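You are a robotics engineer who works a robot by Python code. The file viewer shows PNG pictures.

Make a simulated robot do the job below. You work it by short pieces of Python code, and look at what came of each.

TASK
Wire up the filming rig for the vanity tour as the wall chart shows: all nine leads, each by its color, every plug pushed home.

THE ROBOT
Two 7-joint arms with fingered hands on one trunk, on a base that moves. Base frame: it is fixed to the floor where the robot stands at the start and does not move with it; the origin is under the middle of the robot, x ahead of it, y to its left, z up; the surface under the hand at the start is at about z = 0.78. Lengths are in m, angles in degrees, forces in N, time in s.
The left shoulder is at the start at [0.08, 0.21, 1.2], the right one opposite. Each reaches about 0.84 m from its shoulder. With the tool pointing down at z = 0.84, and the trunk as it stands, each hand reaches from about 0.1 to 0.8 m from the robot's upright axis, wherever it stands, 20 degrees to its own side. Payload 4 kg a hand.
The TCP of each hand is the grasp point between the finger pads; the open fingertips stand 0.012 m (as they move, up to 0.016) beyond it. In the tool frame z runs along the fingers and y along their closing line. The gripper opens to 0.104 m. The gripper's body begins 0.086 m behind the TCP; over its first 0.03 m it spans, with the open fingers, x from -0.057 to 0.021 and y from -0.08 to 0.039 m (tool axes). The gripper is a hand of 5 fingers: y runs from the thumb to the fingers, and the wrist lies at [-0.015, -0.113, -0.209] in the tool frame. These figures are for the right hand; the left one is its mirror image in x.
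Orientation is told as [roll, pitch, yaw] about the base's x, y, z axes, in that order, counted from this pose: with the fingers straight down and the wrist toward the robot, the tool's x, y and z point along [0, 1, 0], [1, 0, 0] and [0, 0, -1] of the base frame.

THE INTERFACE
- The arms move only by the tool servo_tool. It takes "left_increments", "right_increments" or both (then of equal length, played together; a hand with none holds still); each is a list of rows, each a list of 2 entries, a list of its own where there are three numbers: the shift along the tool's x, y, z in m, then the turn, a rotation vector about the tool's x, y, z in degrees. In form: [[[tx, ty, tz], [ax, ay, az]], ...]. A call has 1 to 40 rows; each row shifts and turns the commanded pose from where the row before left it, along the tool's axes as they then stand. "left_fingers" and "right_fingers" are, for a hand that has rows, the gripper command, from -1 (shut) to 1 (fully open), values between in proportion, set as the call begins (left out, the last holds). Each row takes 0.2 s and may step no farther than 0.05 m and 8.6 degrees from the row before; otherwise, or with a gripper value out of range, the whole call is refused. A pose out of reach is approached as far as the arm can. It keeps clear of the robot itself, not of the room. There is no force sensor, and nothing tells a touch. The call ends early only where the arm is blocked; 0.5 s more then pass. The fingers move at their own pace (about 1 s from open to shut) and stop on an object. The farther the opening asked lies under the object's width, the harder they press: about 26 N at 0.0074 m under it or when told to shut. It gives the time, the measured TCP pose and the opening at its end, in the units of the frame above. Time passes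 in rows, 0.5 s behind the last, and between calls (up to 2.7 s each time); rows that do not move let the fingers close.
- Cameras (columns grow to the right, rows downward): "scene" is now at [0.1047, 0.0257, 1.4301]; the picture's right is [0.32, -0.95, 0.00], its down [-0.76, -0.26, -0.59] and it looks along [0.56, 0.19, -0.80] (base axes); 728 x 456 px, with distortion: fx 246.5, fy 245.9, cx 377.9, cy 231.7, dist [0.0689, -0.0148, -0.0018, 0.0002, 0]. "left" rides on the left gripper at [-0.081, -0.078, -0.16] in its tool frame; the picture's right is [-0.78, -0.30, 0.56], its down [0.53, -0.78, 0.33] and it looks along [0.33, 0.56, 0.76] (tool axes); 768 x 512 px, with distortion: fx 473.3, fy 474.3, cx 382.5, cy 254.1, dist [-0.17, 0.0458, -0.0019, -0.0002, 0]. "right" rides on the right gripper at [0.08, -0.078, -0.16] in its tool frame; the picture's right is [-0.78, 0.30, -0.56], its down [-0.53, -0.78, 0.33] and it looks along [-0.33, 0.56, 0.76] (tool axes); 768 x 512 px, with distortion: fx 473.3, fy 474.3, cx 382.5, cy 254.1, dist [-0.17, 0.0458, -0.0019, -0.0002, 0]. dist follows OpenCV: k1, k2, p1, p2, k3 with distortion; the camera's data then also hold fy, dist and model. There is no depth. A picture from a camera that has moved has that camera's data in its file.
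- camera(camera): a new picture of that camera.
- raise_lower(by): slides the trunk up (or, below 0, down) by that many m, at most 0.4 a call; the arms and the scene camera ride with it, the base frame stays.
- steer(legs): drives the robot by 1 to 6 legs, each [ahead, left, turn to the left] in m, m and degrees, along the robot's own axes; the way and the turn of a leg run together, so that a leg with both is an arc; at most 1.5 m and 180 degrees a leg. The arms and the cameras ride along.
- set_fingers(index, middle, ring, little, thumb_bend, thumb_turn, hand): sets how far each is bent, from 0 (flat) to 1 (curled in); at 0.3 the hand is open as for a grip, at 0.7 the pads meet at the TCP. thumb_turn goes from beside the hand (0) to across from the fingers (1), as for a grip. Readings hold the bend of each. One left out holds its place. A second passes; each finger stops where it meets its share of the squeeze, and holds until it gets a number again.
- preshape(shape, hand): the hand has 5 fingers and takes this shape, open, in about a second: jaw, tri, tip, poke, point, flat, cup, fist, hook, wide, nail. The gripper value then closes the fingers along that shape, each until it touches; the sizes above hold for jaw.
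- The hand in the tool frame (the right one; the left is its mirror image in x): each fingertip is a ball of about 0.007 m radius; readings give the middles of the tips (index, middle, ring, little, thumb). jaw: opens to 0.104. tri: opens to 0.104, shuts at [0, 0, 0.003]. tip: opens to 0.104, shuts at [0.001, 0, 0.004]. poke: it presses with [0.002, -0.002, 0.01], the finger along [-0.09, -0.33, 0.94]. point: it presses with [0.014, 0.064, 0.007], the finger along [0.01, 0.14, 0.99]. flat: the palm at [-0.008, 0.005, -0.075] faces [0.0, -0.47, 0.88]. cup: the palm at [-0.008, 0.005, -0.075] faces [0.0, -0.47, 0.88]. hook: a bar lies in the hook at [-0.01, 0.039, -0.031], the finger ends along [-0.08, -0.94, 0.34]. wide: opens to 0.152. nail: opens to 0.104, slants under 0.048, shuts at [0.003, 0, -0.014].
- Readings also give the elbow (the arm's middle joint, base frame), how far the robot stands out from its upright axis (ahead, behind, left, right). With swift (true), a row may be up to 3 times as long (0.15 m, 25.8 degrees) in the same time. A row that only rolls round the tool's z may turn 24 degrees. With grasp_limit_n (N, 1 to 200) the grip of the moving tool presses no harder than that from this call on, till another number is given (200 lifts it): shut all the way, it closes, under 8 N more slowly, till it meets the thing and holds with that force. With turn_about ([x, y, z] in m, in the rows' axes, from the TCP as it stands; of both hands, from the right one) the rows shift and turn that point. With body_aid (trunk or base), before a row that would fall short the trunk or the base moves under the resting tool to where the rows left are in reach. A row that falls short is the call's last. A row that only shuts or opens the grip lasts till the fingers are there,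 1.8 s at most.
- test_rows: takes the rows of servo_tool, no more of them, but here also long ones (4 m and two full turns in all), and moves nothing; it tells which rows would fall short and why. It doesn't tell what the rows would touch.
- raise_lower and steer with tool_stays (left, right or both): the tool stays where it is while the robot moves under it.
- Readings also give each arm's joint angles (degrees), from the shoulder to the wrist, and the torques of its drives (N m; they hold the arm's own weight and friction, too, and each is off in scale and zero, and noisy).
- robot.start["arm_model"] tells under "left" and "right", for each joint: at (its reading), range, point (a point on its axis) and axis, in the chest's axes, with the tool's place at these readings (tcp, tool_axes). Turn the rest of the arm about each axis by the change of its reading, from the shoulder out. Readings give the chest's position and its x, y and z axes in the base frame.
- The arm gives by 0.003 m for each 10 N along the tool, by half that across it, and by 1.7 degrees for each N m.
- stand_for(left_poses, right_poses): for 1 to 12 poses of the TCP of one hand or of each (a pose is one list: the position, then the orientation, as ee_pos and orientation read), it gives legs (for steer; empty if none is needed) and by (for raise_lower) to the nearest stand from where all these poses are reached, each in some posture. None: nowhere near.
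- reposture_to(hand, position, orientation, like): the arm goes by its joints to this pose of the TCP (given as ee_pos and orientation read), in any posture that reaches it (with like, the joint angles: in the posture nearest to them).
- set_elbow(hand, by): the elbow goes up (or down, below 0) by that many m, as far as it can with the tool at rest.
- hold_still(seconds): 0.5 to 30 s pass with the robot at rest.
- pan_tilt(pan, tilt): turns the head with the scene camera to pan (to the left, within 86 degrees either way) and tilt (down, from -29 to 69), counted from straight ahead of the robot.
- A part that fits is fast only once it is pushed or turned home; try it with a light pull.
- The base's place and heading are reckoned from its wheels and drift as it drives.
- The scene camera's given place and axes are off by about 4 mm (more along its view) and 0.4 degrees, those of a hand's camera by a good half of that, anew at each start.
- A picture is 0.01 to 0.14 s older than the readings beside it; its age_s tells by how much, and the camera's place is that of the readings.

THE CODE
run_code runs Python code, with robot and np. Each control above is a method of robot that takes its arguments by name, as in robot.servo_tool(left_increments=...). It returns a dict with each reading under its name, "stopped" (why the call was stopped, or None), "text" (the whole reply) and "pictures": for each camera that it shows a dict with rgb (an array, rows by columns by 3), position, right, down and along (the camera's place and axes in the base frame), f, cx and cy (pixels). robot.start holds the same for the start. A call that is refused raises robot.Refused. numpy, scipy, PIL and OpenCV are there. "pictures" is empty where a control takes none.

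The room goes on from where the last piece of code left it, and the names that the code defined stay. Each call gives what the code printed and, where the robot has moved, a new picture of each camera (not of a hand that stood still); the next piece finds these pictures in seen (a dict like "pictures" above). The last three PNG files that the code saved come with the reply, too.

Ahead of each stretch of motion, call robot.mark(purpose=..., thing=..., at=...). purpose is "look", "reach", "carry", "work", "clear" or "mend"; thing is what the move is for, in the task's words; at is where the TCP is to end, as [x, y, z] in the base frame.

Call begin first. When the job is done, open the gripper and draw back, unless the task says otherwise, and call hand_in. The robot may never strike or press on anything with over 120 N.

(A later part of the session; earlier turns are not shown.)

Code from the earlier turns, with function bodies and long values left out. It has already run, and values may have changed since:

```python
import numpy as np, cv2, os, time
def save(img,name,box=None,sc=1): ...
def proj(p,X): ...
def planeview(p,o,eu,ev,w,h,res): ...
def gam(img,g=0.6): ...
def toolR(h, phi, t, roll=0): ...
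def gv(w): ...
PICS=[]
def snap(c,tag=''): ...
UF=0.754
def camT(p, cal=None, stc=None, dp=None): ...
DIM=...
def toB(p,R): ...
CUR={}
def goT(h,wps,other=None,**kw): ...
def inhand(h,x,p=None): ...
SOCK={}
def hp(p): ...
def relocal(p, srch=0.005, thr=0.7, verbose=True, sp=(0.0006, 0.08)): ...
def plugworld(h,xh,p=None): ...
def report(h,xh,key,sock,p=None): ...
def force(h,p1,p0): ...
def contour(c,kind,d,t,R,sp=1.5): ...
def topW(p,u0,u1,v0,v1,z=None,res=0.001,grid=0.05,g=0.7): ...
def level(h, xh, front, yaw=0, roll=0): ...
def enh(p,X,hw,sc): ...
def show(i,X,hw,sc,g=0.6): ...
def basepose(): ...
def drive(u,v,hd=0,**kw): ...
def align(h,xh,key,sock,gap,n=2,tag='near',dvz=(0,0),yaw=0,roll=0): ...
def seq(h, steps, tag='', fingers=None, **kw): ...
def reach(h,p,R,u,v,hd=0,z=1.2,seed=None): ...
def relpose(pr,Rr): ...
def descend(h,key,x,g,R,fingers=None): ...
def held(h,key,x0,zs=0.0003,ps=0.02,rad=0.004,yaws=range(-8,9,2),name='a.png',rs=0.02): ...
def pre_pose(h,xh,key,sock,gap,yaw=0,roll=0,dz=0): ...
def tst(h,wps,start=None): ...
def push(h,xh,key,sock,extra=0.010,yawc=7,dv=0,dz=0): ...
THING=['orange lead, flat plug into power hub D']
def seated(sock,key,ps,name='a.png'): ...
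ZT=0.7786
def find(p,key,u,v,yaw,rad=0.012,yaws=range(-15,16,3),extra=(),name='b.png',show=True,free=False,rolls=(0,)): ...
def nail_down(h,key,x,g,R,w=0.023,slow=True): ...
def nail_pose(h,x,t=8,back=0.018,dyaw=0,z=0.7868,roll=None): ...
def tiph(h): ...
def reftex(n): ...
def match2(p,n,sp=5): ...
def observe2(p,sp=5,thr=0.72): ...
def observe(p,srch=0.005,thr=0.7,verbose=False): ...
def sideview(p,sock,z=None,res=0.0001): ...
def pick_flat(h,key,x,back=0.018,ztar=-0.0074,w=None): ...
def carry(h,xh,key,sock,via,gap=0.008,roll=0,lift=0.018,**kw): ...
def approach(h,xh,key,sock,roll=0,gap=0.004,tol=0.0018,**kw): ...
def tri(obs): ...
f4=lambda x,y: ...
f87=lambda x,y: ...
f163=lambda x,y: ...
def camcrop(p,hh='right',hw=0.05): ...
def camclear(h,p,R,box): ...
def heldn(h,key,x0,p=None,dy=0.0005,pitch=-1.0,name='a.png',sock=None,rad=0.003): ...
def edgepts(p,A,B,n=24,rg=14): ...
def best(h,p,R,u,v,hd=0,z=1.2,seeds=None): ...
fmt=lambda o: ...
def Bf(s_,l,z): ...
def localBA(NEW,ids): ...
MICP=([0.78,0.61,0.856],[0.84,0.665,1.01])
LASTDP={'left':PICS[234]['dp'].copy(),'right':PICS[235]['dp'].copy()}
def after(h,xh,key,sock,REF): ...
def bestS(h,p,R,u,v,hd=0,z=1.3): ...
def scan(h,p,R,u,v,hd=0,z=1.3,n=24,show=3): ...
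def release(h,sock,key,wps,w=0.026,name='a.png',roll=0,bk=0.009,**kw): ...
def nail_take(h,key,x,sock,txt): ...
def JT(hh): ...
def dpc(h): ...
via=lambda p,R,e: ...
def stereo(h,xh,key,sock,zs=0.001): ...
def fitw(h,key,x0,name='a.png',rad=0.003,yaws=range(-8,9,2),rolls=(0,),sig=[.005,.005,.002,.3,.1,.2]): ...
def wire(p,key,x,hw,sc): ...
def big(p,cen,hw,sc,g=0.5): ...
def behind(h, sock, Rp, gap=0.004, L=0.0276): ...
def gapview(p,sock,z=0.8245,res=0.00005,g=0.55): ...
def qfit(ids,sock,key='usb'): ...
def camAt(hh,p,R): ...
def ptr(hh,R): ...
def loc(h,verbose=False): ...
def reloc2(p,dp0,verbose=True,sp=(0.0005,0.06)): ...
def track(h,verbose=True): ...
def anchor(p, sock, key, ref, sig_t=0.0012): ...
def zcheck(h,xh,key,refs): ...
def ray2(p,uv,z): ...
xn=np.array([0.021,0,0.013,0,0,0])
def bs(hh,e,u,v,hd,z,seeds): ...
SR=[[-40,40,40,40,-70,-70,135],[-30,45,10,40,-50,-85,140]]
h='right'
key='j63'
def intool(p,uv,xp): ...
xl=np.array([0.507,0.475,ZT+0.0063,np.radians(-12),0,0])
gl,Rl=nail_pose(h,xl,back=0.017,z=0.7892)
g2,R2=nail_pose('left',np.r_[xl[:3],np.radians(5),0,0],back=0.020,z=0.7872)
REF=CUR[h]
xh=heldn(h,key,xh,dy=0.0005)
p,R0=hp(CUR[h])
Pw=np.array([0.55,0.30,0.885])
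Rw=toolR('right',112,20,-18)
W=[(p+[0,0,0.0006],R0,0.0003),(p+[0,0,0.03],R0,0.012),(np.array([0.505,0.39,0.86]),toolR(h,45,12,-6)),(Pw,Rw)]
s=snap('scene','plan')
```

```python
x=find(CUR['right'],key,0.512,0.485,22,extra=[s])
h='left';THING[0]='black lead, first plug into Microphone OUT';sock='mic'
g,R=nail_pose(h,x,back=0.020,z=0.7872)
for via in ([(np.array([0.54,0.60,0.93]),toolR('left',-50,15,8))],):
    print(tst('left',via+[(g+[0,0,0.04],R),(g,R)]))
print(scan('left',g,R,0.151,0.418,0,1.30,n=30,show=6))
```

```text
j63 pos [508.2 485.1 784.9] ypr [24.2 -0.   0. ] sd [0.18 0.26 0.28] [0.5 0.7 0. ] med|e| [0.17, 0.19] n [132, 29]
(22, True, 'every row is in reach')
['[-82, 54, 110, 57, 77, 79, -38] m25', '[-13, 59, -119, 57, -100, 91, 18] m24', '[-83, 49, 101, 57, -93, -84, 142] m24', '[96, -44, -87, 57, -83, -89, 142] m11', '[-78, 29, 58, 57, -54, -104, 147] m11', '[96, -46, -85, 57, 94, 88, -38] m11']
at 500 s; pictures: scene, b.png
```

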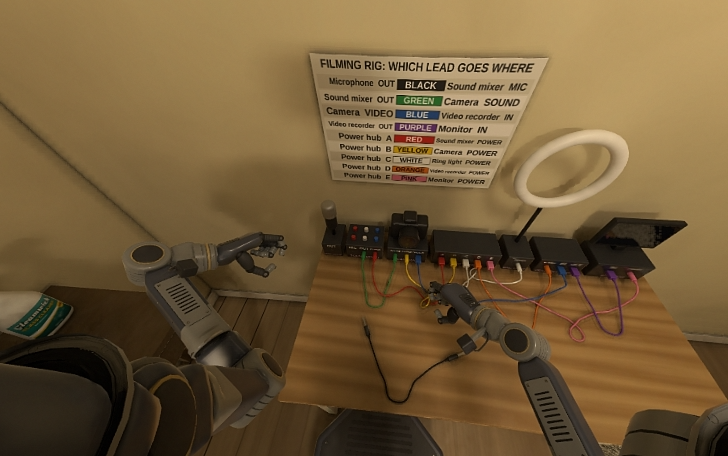

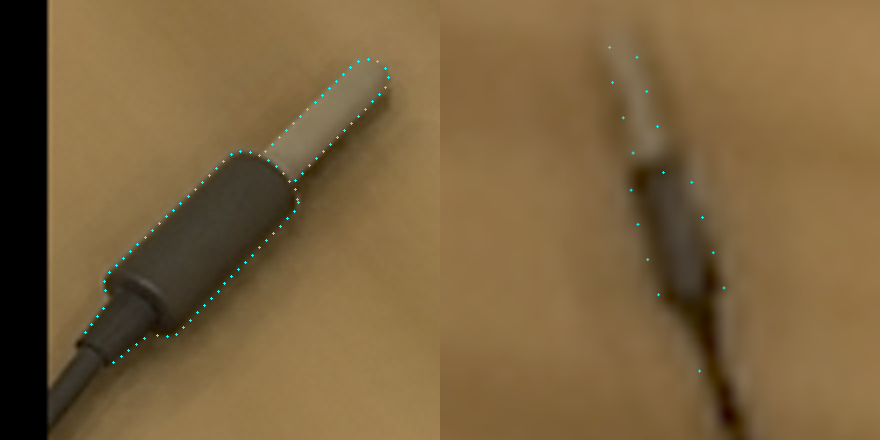

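```python
robot.mark(purpose="reach",thing='black lead, first plug',at=toB(g,R)[0].tolist())
goT(h,[(np.array([0.54,0.60,0.93]),toolR('left',-50,15,8)),(g+[0,0,0.04],R)],fingers=gv(0.023),tag='hover')
LASTDP[h]=np.zeros(6);print(loc(h,True));relocal(CUR['right'],verbose=False)
x=find(CUR[h],key,x[0],x[1],24,rad=0.007)
```

```text
[left 504] rows 21 err mm [-0.7  1.8  0.1] deg 0.36 at [0.489  0.4792 0.813 ] w 0.0235 q [91, -42, -95, 67, -77, -99, 136] elb [0.21 0.43 1.07] t 505.6
pic 504 no labels
pic 504 no labels
0
j63 pos [507.9 485.7 785. ] ypr [24.6 -0.   0. ] sd [0.17 0.13 0.29] [0.4 0.8 0. ] med|e| [0.23] n [176]
at 506 s; pictures: scene, left, b.png
```

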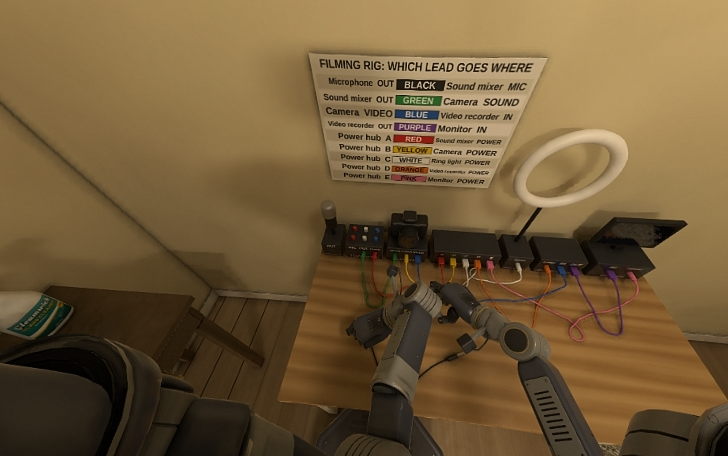

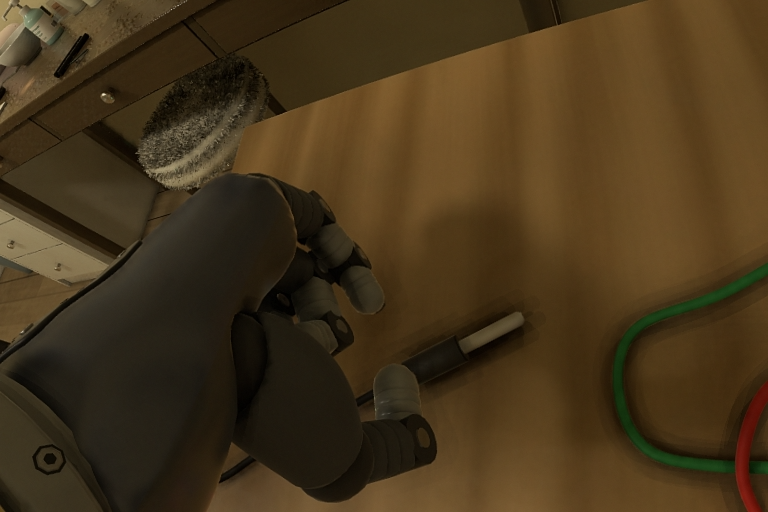

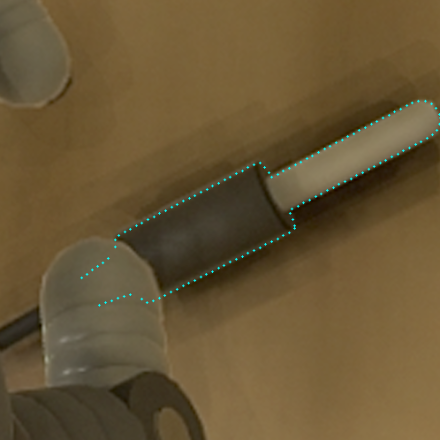

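```python
g,R=nail_pose(h,x,back=0.019,z=0.7870)
e=level(h,xn,SOCK['mic']+[-0.044,0,0],0,0);e2=level(h,xn,SOCK['mic']+[0.012,0,0],0,0)
print(tst(h,[(g,R),(g+[0,0,0.025],R),(np.array([0.53,0.57,0.83]),toolR(h,18,8,0)),(np.array([0.62,0.635,0.825]),toolR(h,5,8,0)),e,e2]))
x,xh=nail_down(h,key,x,g,R,slow=False)
x=find(CUR[h],key,x[0],x[1],24.5,rad=0.004,show=False);print((inhand(h,x)[:3]*1e3).round(1));force(h,CUR[h],PICS[504]);
```

```text
(12, False, 'left hand would fall short: row 8, 9, 10, 11, 12 (row 8: joint 1 at its end (1 is at the shoulder); short by 0.037 m and 4.0 degrees; another posture ')
[left 506] rows 5 err mm [ 0.6 -2.1  0.2] deg 0.34 at [0.491  0.4763 0.7729] w 0.0236 q [95, -41, -94, 58, -76, -94, 143] elb [0.23 0.43 1.06] t 506.9
j63 pos [509.7 485.1 785. ] ypr [23.3 -0.7  0. ] sd [0.16 0.14 0.28] [0.5 1.  0. ] med|e| [0.19] n [212]
in hand [20.7  0.8 12. ] [-1.5 -0.5 -2.5] tips [[-2.5, 19.0, -12.9], [-1.9, -19.1, -16.3]] tq [-0.29, -6.2, -1.68, 2.78, -0.31, -0.58, -0.32] z 0.7729
tip heights [np.float64(0.7868), np.float64(0.7884)]
j63 pos [509.8 484.9 785. ] ypr [24.4 -0.3  0. ] sd [0.15 0.13 0.28] [0.4 0.8 0. ] med|e| [0.4] n [216]
[20.7  0.5 12. ]
force on plug (u,v,z) [-0.6  0.4 -2.9] resid [ 0.01 -0.11  0.12  0.06  0.02  0.    0.04]
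at 507 s; pictures: scene, left, a.png
```

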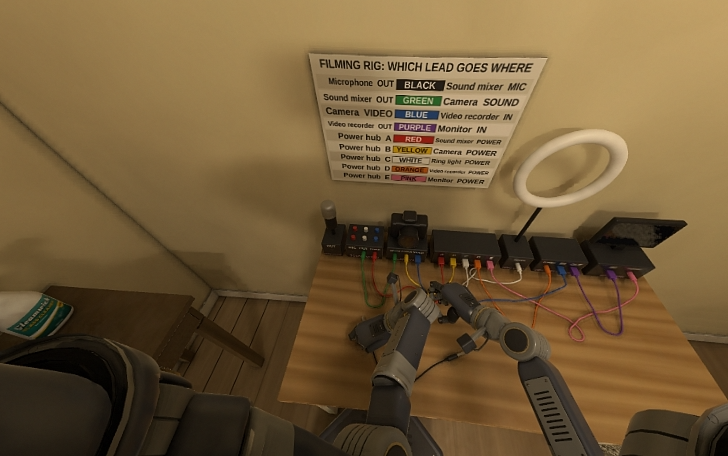

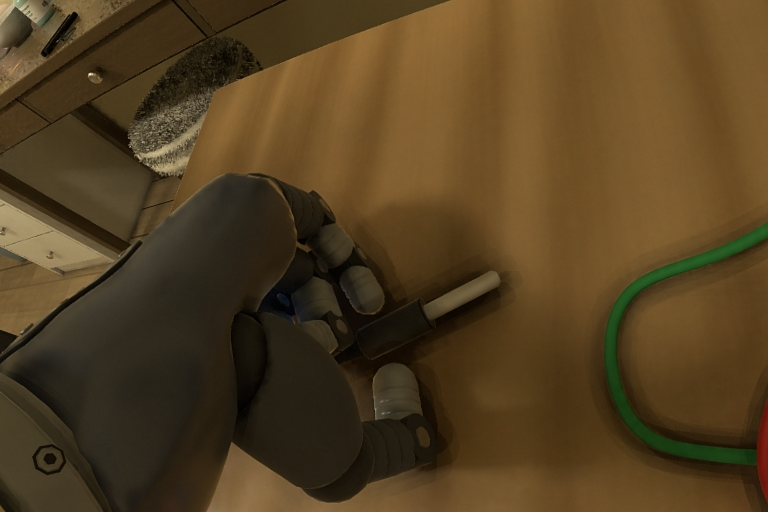

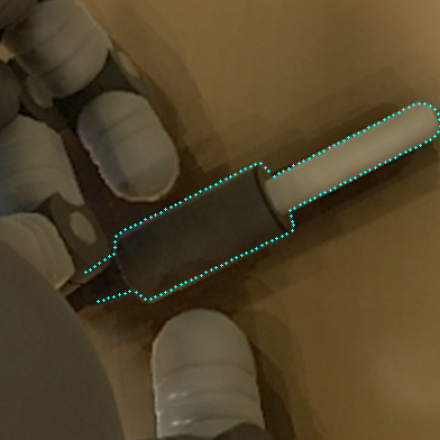

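```python
xh=nail_take(h,key,x,'mic','black lead, first plug to Microphone OUT')
e=pre_pose(h,xh,key,'mic',0.014,roll=0);e2=pre_pose(h,xh,key,'mic',-0.042,roll=0)
cands={
 'a':[(np.array([0.50,0.56,0.83]),toolR(h,-10,8,0)),(np.array([0.56,0.63,0.83]),toolR(h,-25,8,0)),(np.array([0.64,0.64,0.825]),toolR(h,-5,8,0))],
 'b':[(np.array([0.48,0.58,0.84]),toolR(h,-15,8,0)),(np.array([0.50,0.66,0.85]),toolR(h,-35,8,0)),(np.array([0.60,0.65,0.835]),toolR(h,-15,8,0))],
 'c':[(np.array([0.56,0.50,0.85]),toolR(h,0,8,0)),(np.array([0.63,0.57,0.85]),toolR(h,-15,8,0)),(np.array([0.66,0.63,0.83]),toolR(h,-5,8,0))],
 'd':[(np.array([0.47,0.56,0.86]),toolR(h,-25,8,0)),(np.array([0.50,0.63,0.88]),toolR(h,-55,8,0)),(np.array([0.61,0.64,0.85]),toolR(h,-25,8,0))]}
for k_,W in cands.items(): print(k_,tst(h,W+[e,e2]))
```

```text
[left 508] w 0.0077 tips [[-3.5, 10.0, -13.2], [-3.5, -13.3, -15.9]] at [0.4918 0.4772 0.7722] tq [-0.21, -6.49, -2.25, 3.16, -0.56, -0.7, -0.31] t 508.4
tip heights [0.7862, 0.7879] [-0.21, -6.49, -2.25, 3.16, -0.56, -0.7, -0.31]
j63 pos [21.5 -1.6 12.8] ypr [-0.1 -0.5 -2.5] sd [0.18 0.15 0.29] [0.5 1.  0. ] med|e| [0.22] n [163]
   tips [[-3.5, 10.0, -13.2], [-3.5, -13.3, -15.9]]
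[left 510] moved mm [-1.8  0.7 23.3] turn [ 0.   0.1 -0.1] at [0.49   0.4778 0.7956] w 0.0074 tq [0.78, -7.71, -2.97, 3.16, -0.82, -0.62, -0.17] t 509.4
[left 512] w 0.0062 tips [[-3.4, 9.5, -14.0], [-2.5, -12.1, -16.1]] at [0.4898 0.4778 0.7961] tq [0.2, -7.3, -3.17, 3.07, -0.73, -0.6, -0.25] t 510.1
j63 pos [21.  -2.3 11.6] ypr [-1.9 -1.  -2.5] sd [0.12 0.06 0.1 ] [0.2 0.2 0. ] med|e| [0.26] n [193]
  pinch at [ 0.8 -1.6 11.4] tips mid [ 0.8 -1.3 15.3]
a (14, True, 'every row is in reach')
b (16, True, 'every row is in reach')
c (11, False, 'left hand would fall short: row 7, 8, 9, 10, 11 (row 7: joint 1 at its end (1 is at the shoulder); short by 0.017 m and 1.0 degrees; another posture o')
d (21, True, 'every row is in reach')
at 510 s; pictures: scene, left, a.png
```

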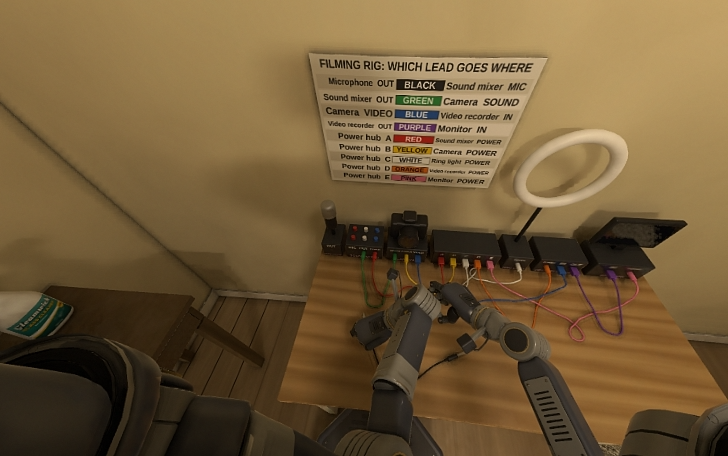

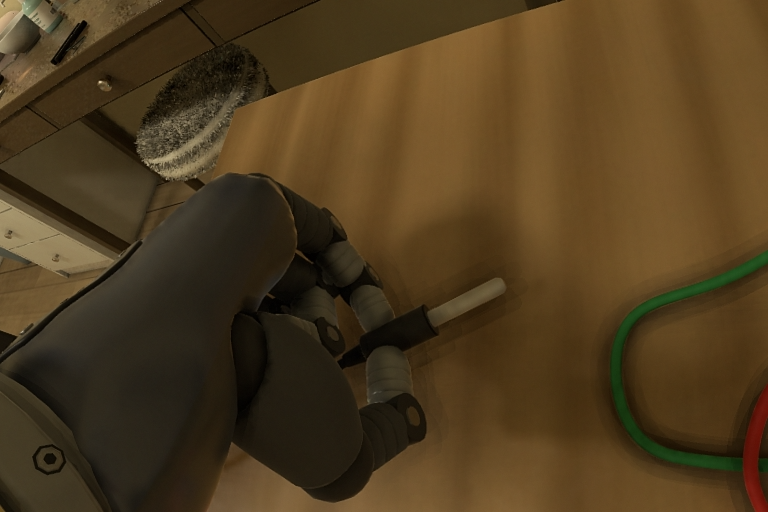

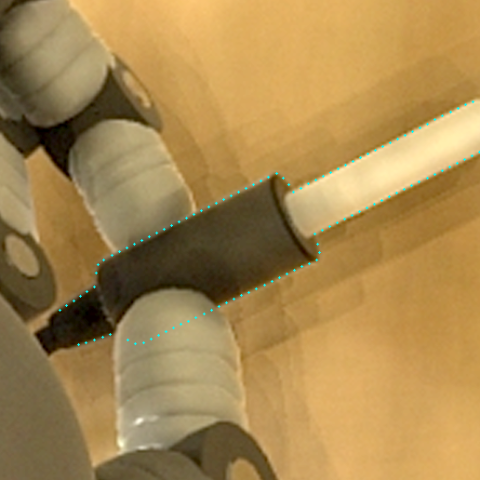

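```python
goT(h,cands['a']+[e+(0.02,)],tag='pre')
LASTDP[h]=np.zeros(6);print(loc(h,True),dpc(h));print(loc('right',True))
xh=heldn(h,key,xh,dy=0.0003,sock='mic',name=None)
xs=stereo(h,xh,key,'mic',zs=0.002)
def show2(h,xh,key,sock,ext=0.045):
    f,Rp_=plugworld(h,xh);f2=f
    def ov2(p,sp):
        c=camT(p);kind,d=DIM[key];cen=f+Rp_[:,0]*0.008
        hw=int(ext*c['f']/np.linalg.norm(cen-c['position']))+2;sc=max(2,int(round(640/2/hw)))
        im,M=enh(p,cen,hw,sc);im=im.copy();pt=lambda q:tuple(np.round(M@[q[0],q[1],1]).astype(int).tolist())
        for q in contour(c,kind,d,f,Rp_,sp)[:,4:6]: cv2.circle(im,pt(q),1,(0,255,255),-1)
        cv2.drawMarker(im,pt(proj(c,SOCK[sock])[0]),(255,0,255),0,8,1)
        return cv2.resize(im,(640,640),interpolation=cv2.INTER_AREA)
    save(np.hstack([ov2(CUR[h],3),ov2(CUR[h]['mate'],2)]),'a.png')
show2(h,xs,key,'mic')
s=snap('scene','plan');relocal(s,verbose=False)
save(topW(s,0.30,0.80,0.15,0.72,res=0.0008),'b.png')
```

```text
[left 514] rows 14 err mm [1.4 0.7 1.1] deg 0.11 at [0.6901 0.6385 0.8083] w 0.005 q [11, 37, -54, 54, -5, -95, 126] elb [0.4  0.68 1.05] t 513.5
pic 514 no labels
pic 514 no labels
0 [0. 0. 0.]
pic 515 right labels 9 shift mm [ 0.  -0.3  0.2] rot [0.02 0.02 0.03] res 0.21
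9
j63 pos [21.1 -1.3 10.2] ypr [ 0.  -1.  -2.5] sd [0.1  0.06 0.1 ] [0.2 0.2 0. ] med|e| [0.24] n [184]
  pinch at [ 0.6 -1.4  9.9] tips mid [ 0.6 -1.  15.1]
tip-socket mm [-12.6   2.5  -0.3] front gap 42.6 ypr [ 1.8 -0.1 -2.5]
j63 pos [20.9 -1.3 10.1] ypr [-0.4 -1.8 -2.5] sd [0.12 0.26 0.55] [0.6 1.2 0. ] med|e| [0.23, 0.21] n [184, 19]
tip-socket mm [-12.7   2.4   0.1] front gap 42.7 ypr [ 1.4 -0.9 -2.5]
at 514 s; pictures: scene, left, a.png, b.png
```

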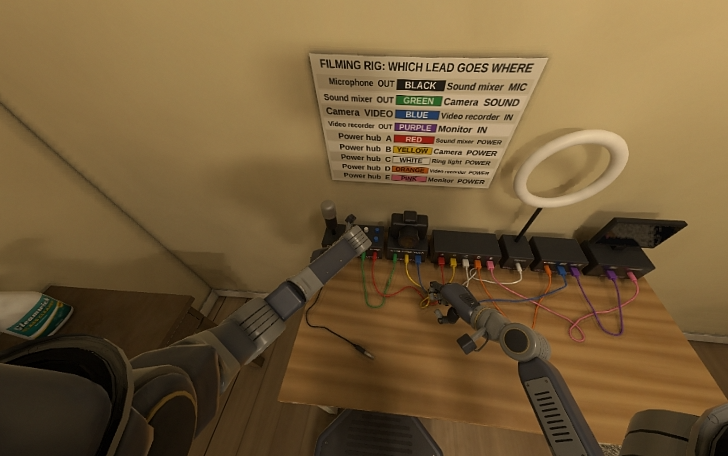

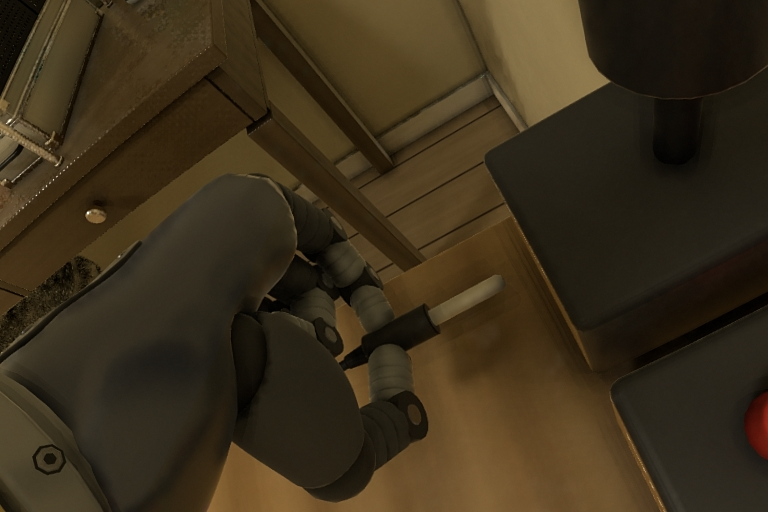

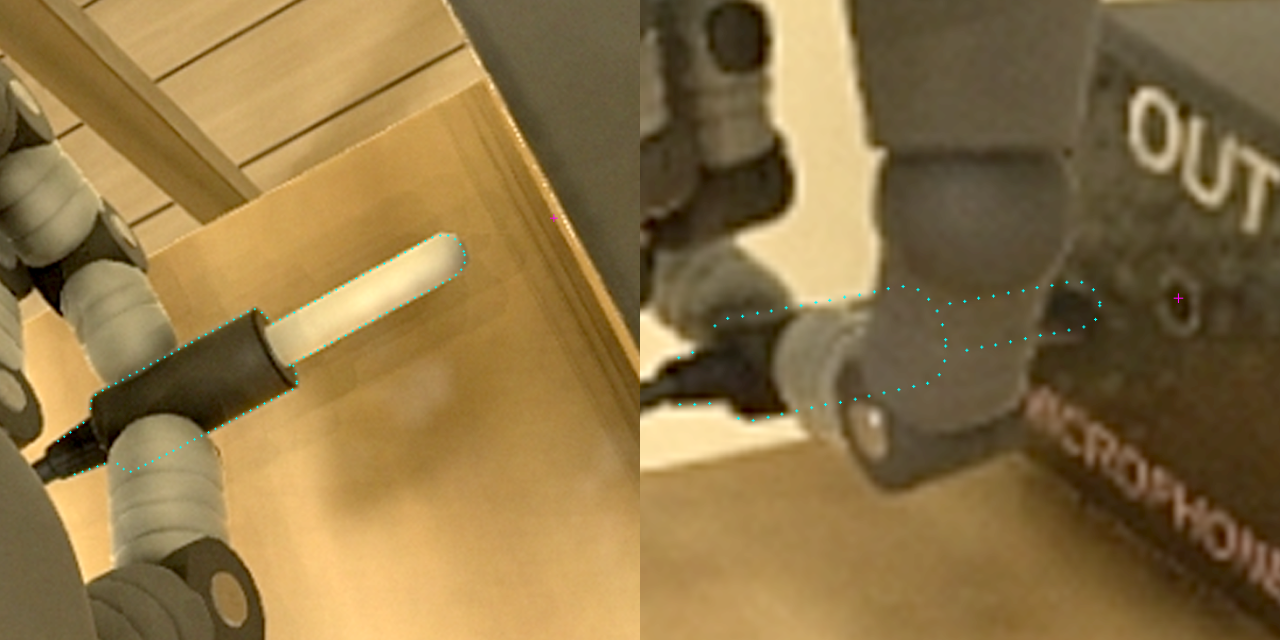

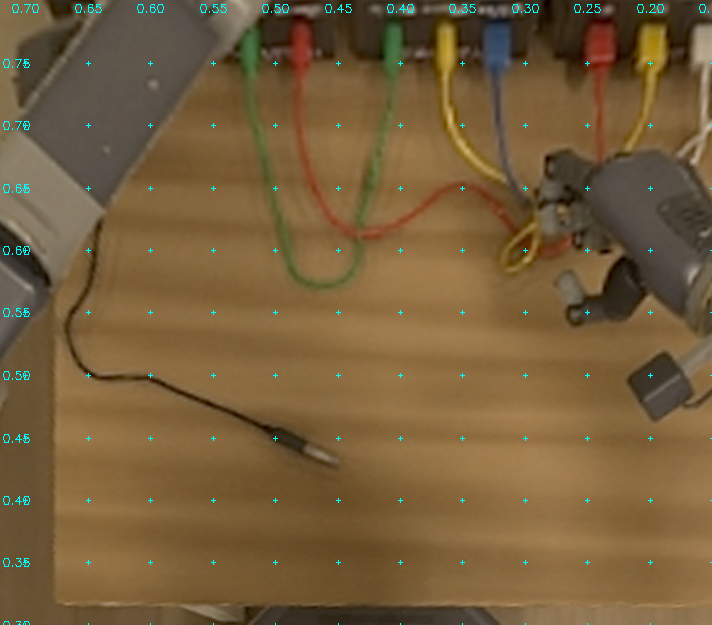

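```python
def sockview(p,sock,res=0.00008):
    S=SOCK[sock];im=planeview(camT(p),[UF,S[1]+0.012,S[2]+0.012],[0,-1,0],[0,0,-1],300,300,res).astype(np.float32)
    lo,hi=np.percentile(im,1),np.percentile(im,99.5);im=(np.clip((im-lo)/(hi-lo),0,1)**0.8*255).astype(np.uint8).copy()
    cv2.drawMarker(im,(150,150),(255,0,255),0,8,1);cv2.circle(im,(150,150),int(0.004/res),(0,255,255),1);cv2.putText(im,'%s %d'%(sock,p['id']),(4,292),0,0.5,(0,255,255),1);return im
ids=[377,380,399,502,515]
for i in ids: relocal(PICS[i],verbose=False)
save(np.vstack([np.hstack([sockview(PICS[i],s_) for i in ids]) for s_ in ('mic','mixM')]),'a.png')
print(SOCK['mic'],SOCK['mixM'],SOCK['mixO'])
def topv(p,z): return topW(p,0.74,0.80,0.57,0.69,z=z,res=0.0002,grid=0.01,g=0.5)
save(np.vstack([np.hstack([topv(PICS[514],0.8565),topv(PICS[380],0.8565)]),np.hstack([topv(PICS[399],0.8565),topv(PICS[377],0.8565)])]),'b.png')
```

```text
[0.754  0.6362 0.8185] [0.754  0.5608 0.8185] [0.754  0.5205 0.8185]
at 514 s; pictures: a.png, b.png
```

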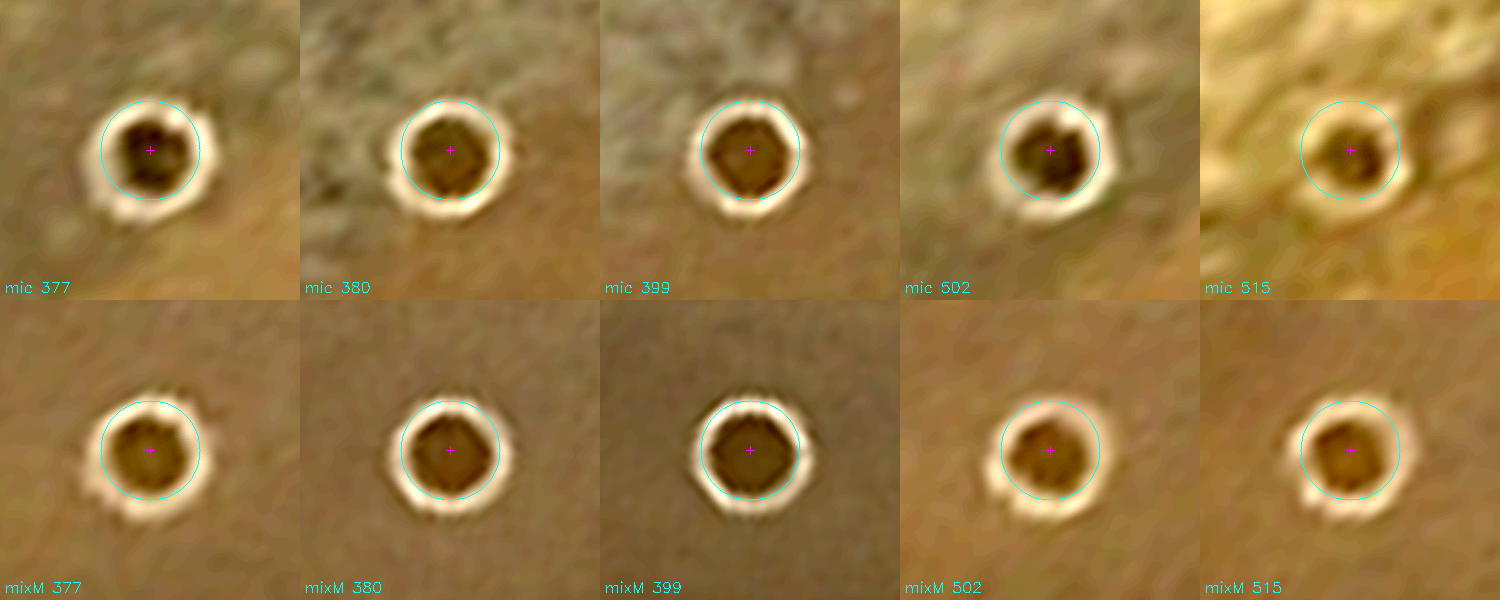

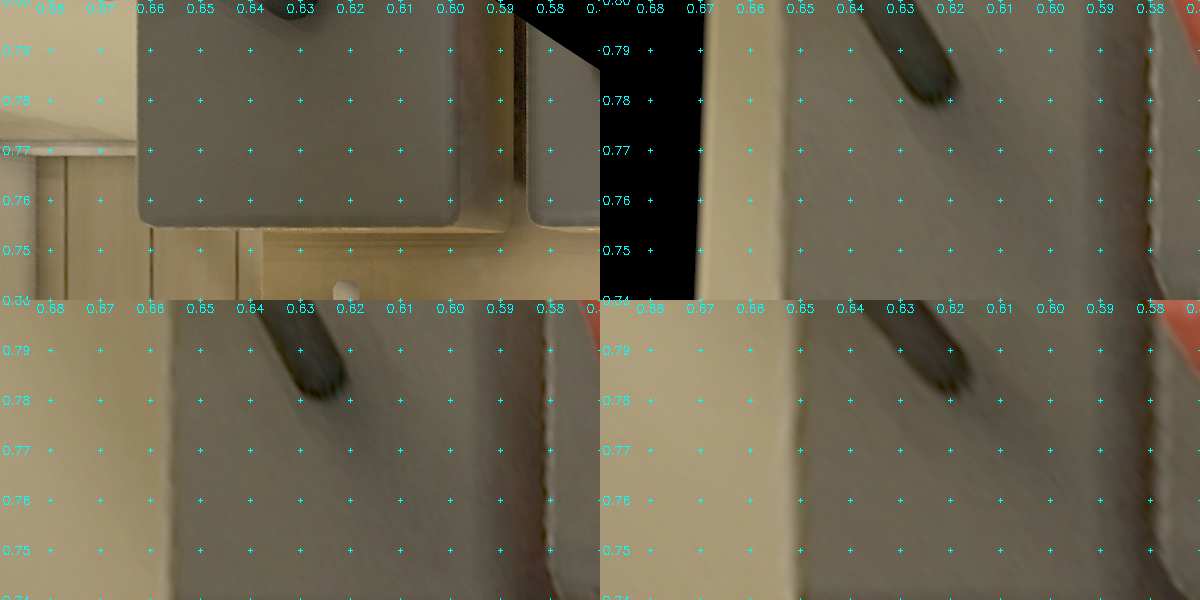

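```python
SOCK['mic']=np.array([0.754,0.6362,0.8182]);SOCK['mixM']=np.array([0.754,0.5608,0.8183])
xh=(xh+xs)/2
robot.mark(purpose="work",thing=THING[0],at=toB(hp(CUR[h])[0]+[0.043,-0.0015,0],np.eye(3))[0].tolist())
align(h,xh,key,'mic',0.0035,roll=0)
loc('left');relocal(CUR['right'],verbose=False)
xs=stereo(h,xh,key,'mic',zs=0.001);show2(h,xs,key,'mic')
save(np.hstack([topv(PICS[514],0.8485),topv(CUR[h],0.8485)]),'b.png')
```

```text
align by mm [ 9.1 -1.   0.2] rot [-0.   0.5 -1.6]
[left 517] moved mm [ 9.  -0.6 -0.3] turn [-0.1  0.7 -1.3] at [0.6992 0.6379 0.808 ] w 0.0049 tq [0.18, 12.08, 1.36, 4.34, -0.84, -0.4, -0.22] t 514.4
j63 pos [21.1 -1.6 10.6] ypr [-0.5 -2.  -2.5] sd [0.13 0.24 0.51] [0.6 1.2 0. ] med|e| [0.23, 0.12] n [187, 15]
tip-socket mm [-3.4  0.3  0.1] front gap 33.4 ypr [ 0.1 -0.4 -2.6]
at 514 s; pictures: scene, left, a.png, b.png
```

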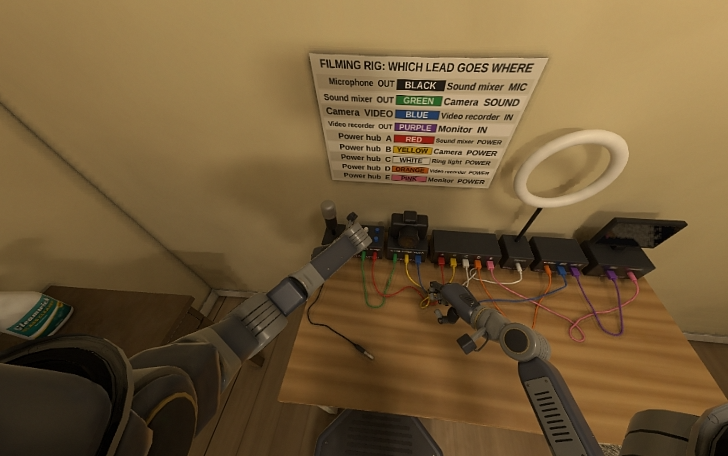

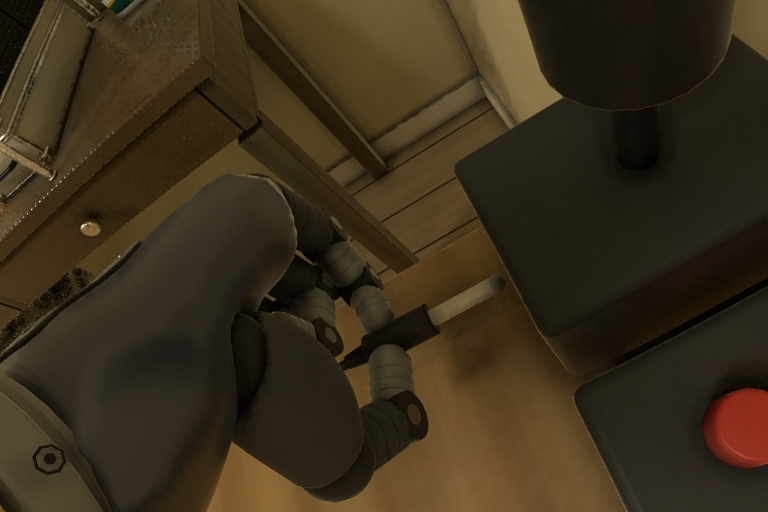

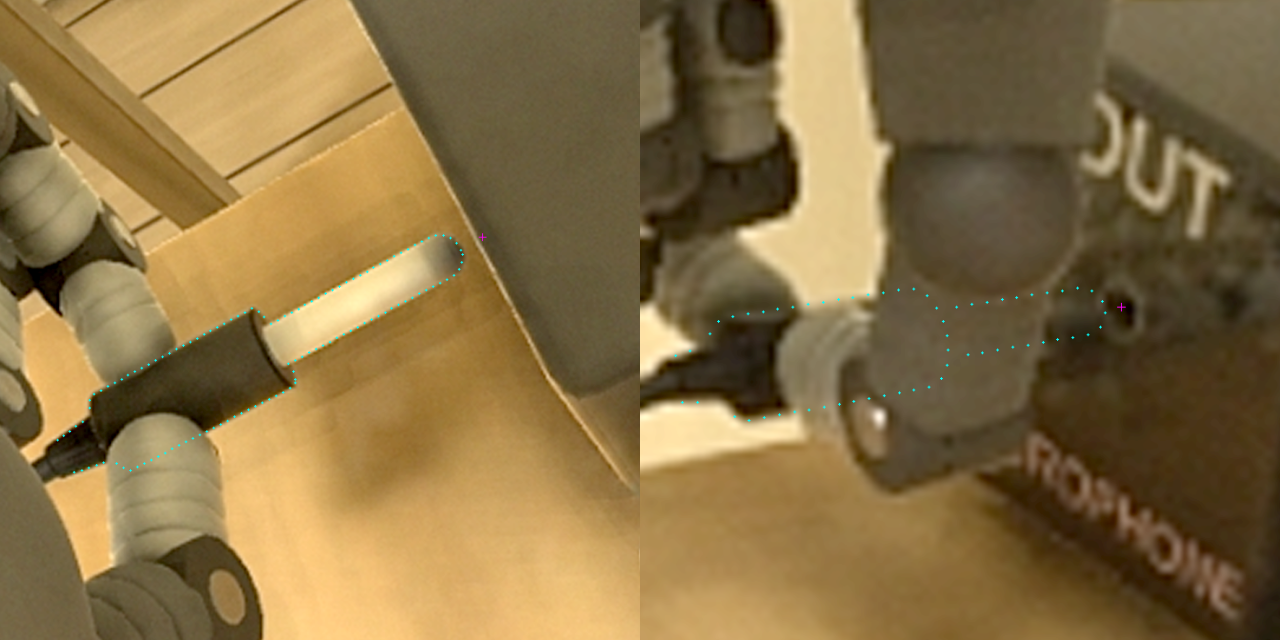

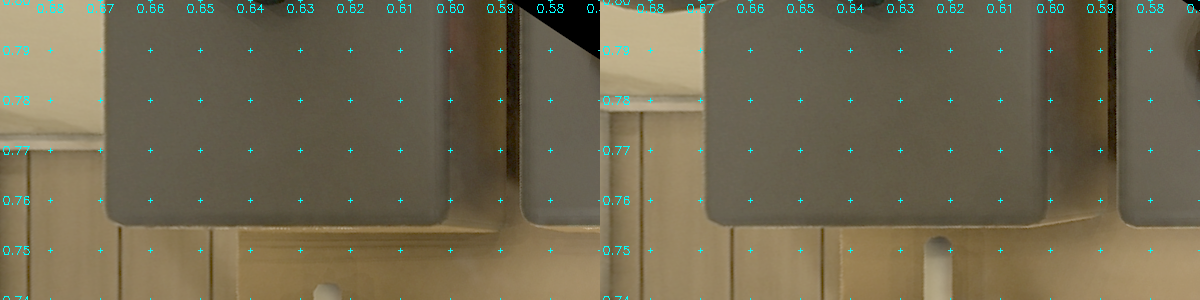

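```python
xh=xs;REF=CUR[h]
seq(h,[([0.003,-0.0002,0],None,1),([0.010,0,0],None,3)],tag='enter');loc(h);relocal(CUR['right'],verbose=False);force(h,CUR[h],REF)
xs=stereo(h,xh,key,'mic',zs=0.001);show2(h,xs,key,'mic')
print(round(camclear(h,*hp(CUR[h]),MICP),3),round(camclear(h,hp(CUR[h])[0]+[0.024,0,0],hp(CUR[h])[1],MICP),3))
```

```text
[left 519] asked [13.  -0.2  0. ] moved [12.3  0.  -0.5] turn [-0.  -0.2 -0. ] at [0.7115 0.6379 0.8076] w 0.0049 t 515.8
force on plug (u,v,z) [ 0.5  0.6 -0.2] resid [-0.09  0.51 -0.2  -0.3   0.08 -0.02  0.02]
j63 pos [21.  -1.6 10.8] ypr [-0.2 -1.9 -2.5] sd [0.14 0.28 0.6 ] [0.7 1.4 0. ] med|e| [0.23, 0.18] n [132, 13]
tip-socket mm [ 8.8  0.5 -0.2] front gap 21.2 ypr [ 0.3 -0.4 -2.6]
0.036 0.035
at 516 s; pictures: scene, left, a.png
```

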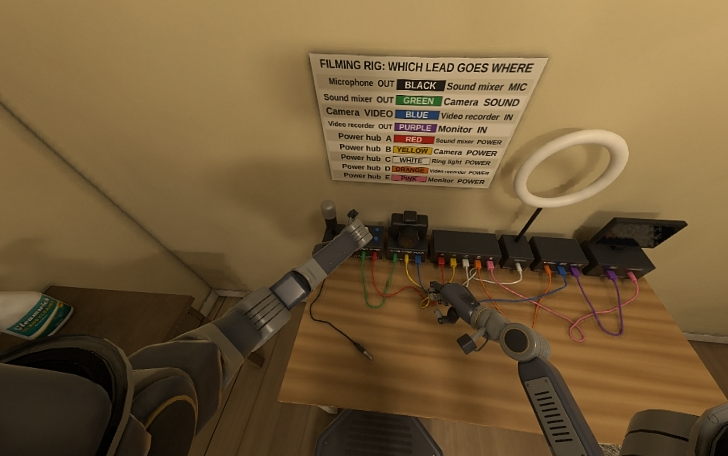

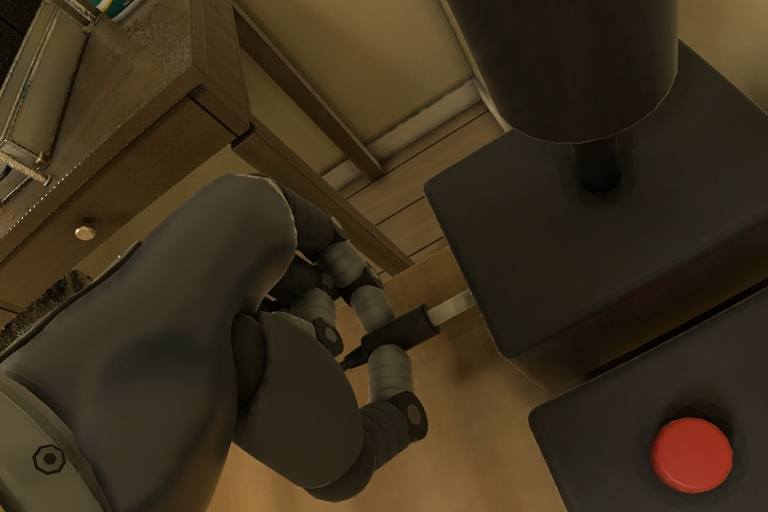

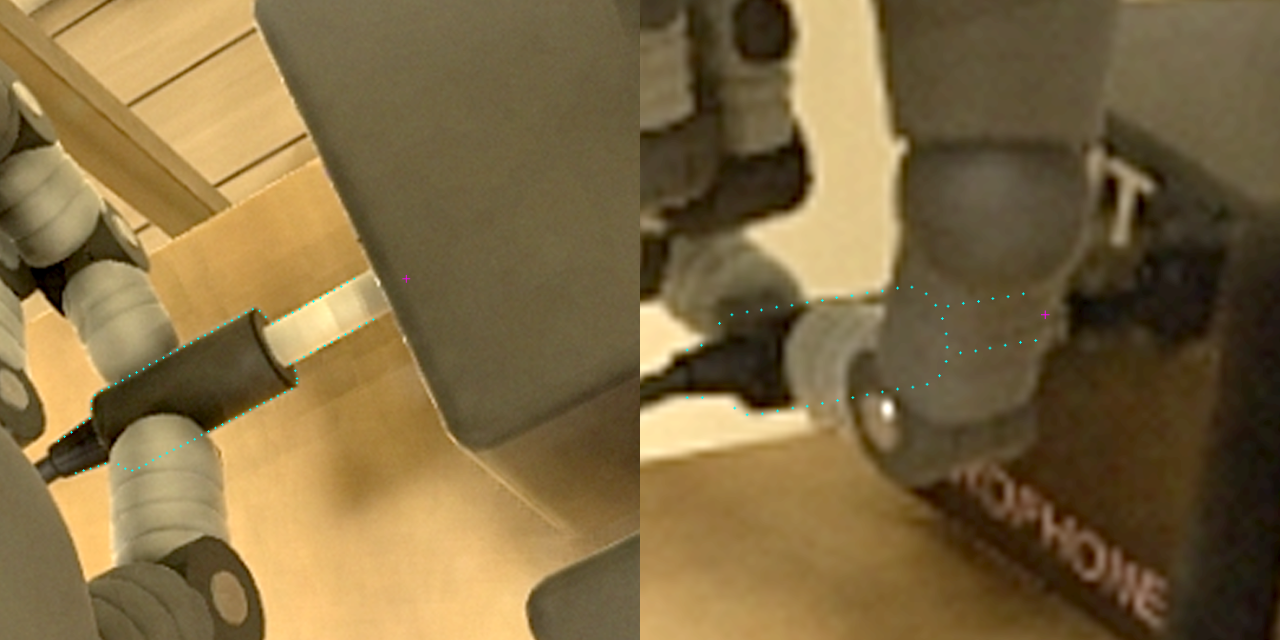

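```python
xh=xs
seq(h,[([0.015,0,0],None,3),([0.0155,0,0],[0,0,0.7],4,SOCK['mic'])],tag='push');loc(h);relocal(CUR['right'],verbose=False);force(h,CUR[h],REF)
report(h,xh,key,'mic')
xw=seated('mic',key,[CUR[h],CUR['right']],'b.png');show2(h,inhand(h,xw),key,'mic')
save(topv(CUR[h],0.8485),'c.png')
```

```text
[left 521] asked [30.5 -0.3  0. ] moved [22.7 -1.9 -0.1] turn [-0.   0.2  0.9] at [0.7342 0.636  0.8075] w 0.0049 t 517.7
force on plug (u,v,z) [14.7 -0.2 -2.3] resid [-0.32  1.35 -0.36 -0.97  0.15  0.01 -0.12]
tip-socket mm [31.5 -0.7 -0.5] front gap -1.5 ypr [ 1.1 -0.2 -2.7]
j63 pos [753.6 636.1 818.1] ypr [ 2.9 -0.5 -0. ] sd [0.25 0.29 0.28] [0.9 1.2 0. ] med|e| [0.46, 0.88] n [29, 10]
SEATED mic 753.6 labels [0, 8]
at 518 s; pictures: scene, left, b.png, a.png, c.png
```

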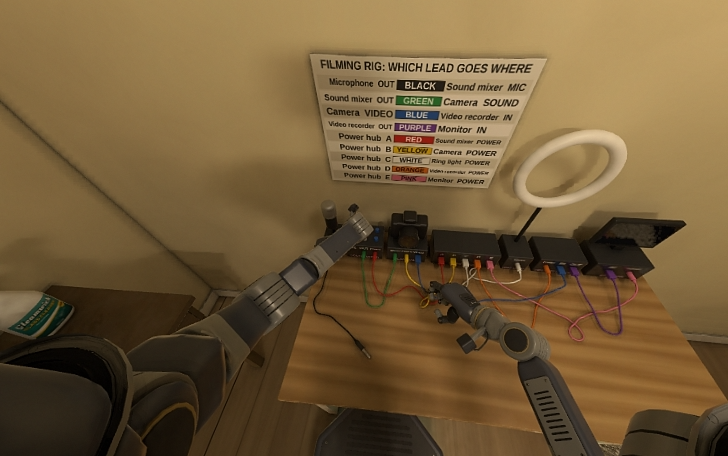

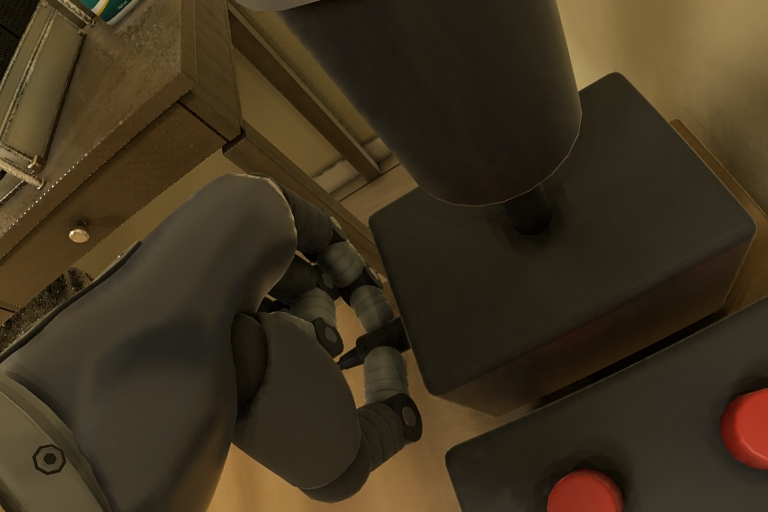

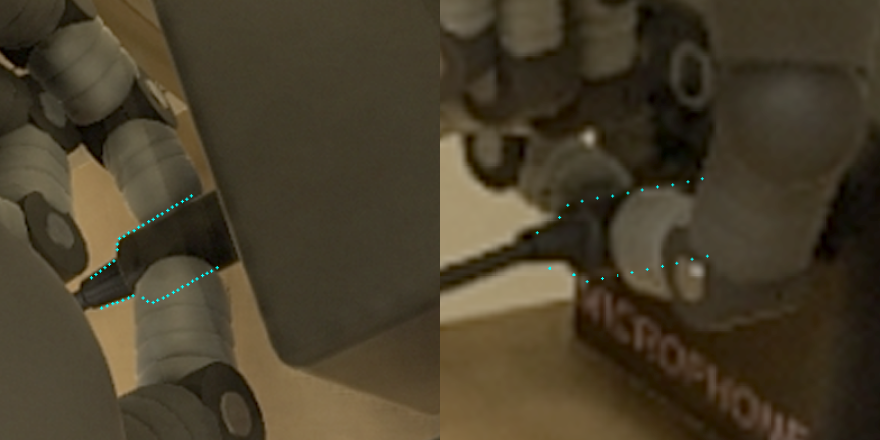

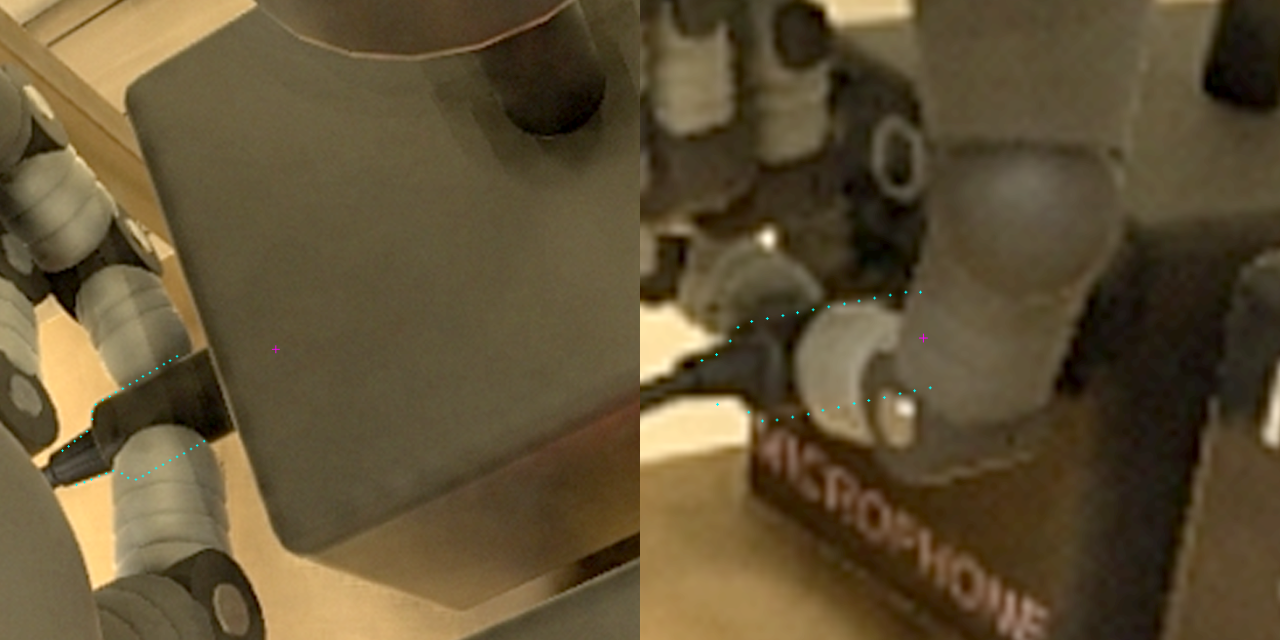

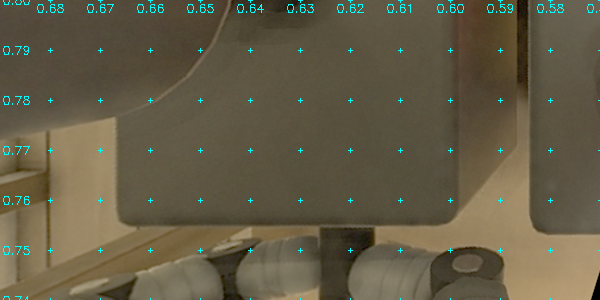

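```python
A_=PICS[502];B_=CUR['right']
def cr(p): return cv2.resize(gam(p['rgb'][0:130,170:330],0.55),None,fx=5,fy=5,interpolation=cv2.INTER_CUBIC)
save(np.hstack([cr(A_),cr(B_)]),'a.png')
def shift(a,b,box):
    x0,y0,x1,y1=box;g=lambda p:cv2.cvtColor(p['rgb'],cv2.COLOR_RGB2GRAY).astype(np.float32)
    W_=np.array([[1,0,x0],[0,1,y0]],np.float32)
    cc,W_=cv2.findTransformECC(g(a)[y0:y1,x0:x1],g(b),W_,cv2.MOTION_TRANSLATION,(3,200,1e-6),None,1);return (W_[:,2]-[x0,y0]).round(2),round(cc,3)
print('mic label',shift(A_,B_,(192,78,226,106)),'mic stem',shift(A_,B_,(243,14,268,38)),'mixer MIC',shift(A_,B_,(252,64,278,88)),'mixer label',shift(A_,B_,(245,118,272,146)))
```

```text
mic label (array([-0.81,  0.94]), 0.85) mic stem (array([-1.09,  0.91]), 0.988) mixer MIC (array([-0.77,  0.78]), 0.972) mixer label (array([-0.73,  0.59]), 0.98)
at 518 s; pictures: a.png
```

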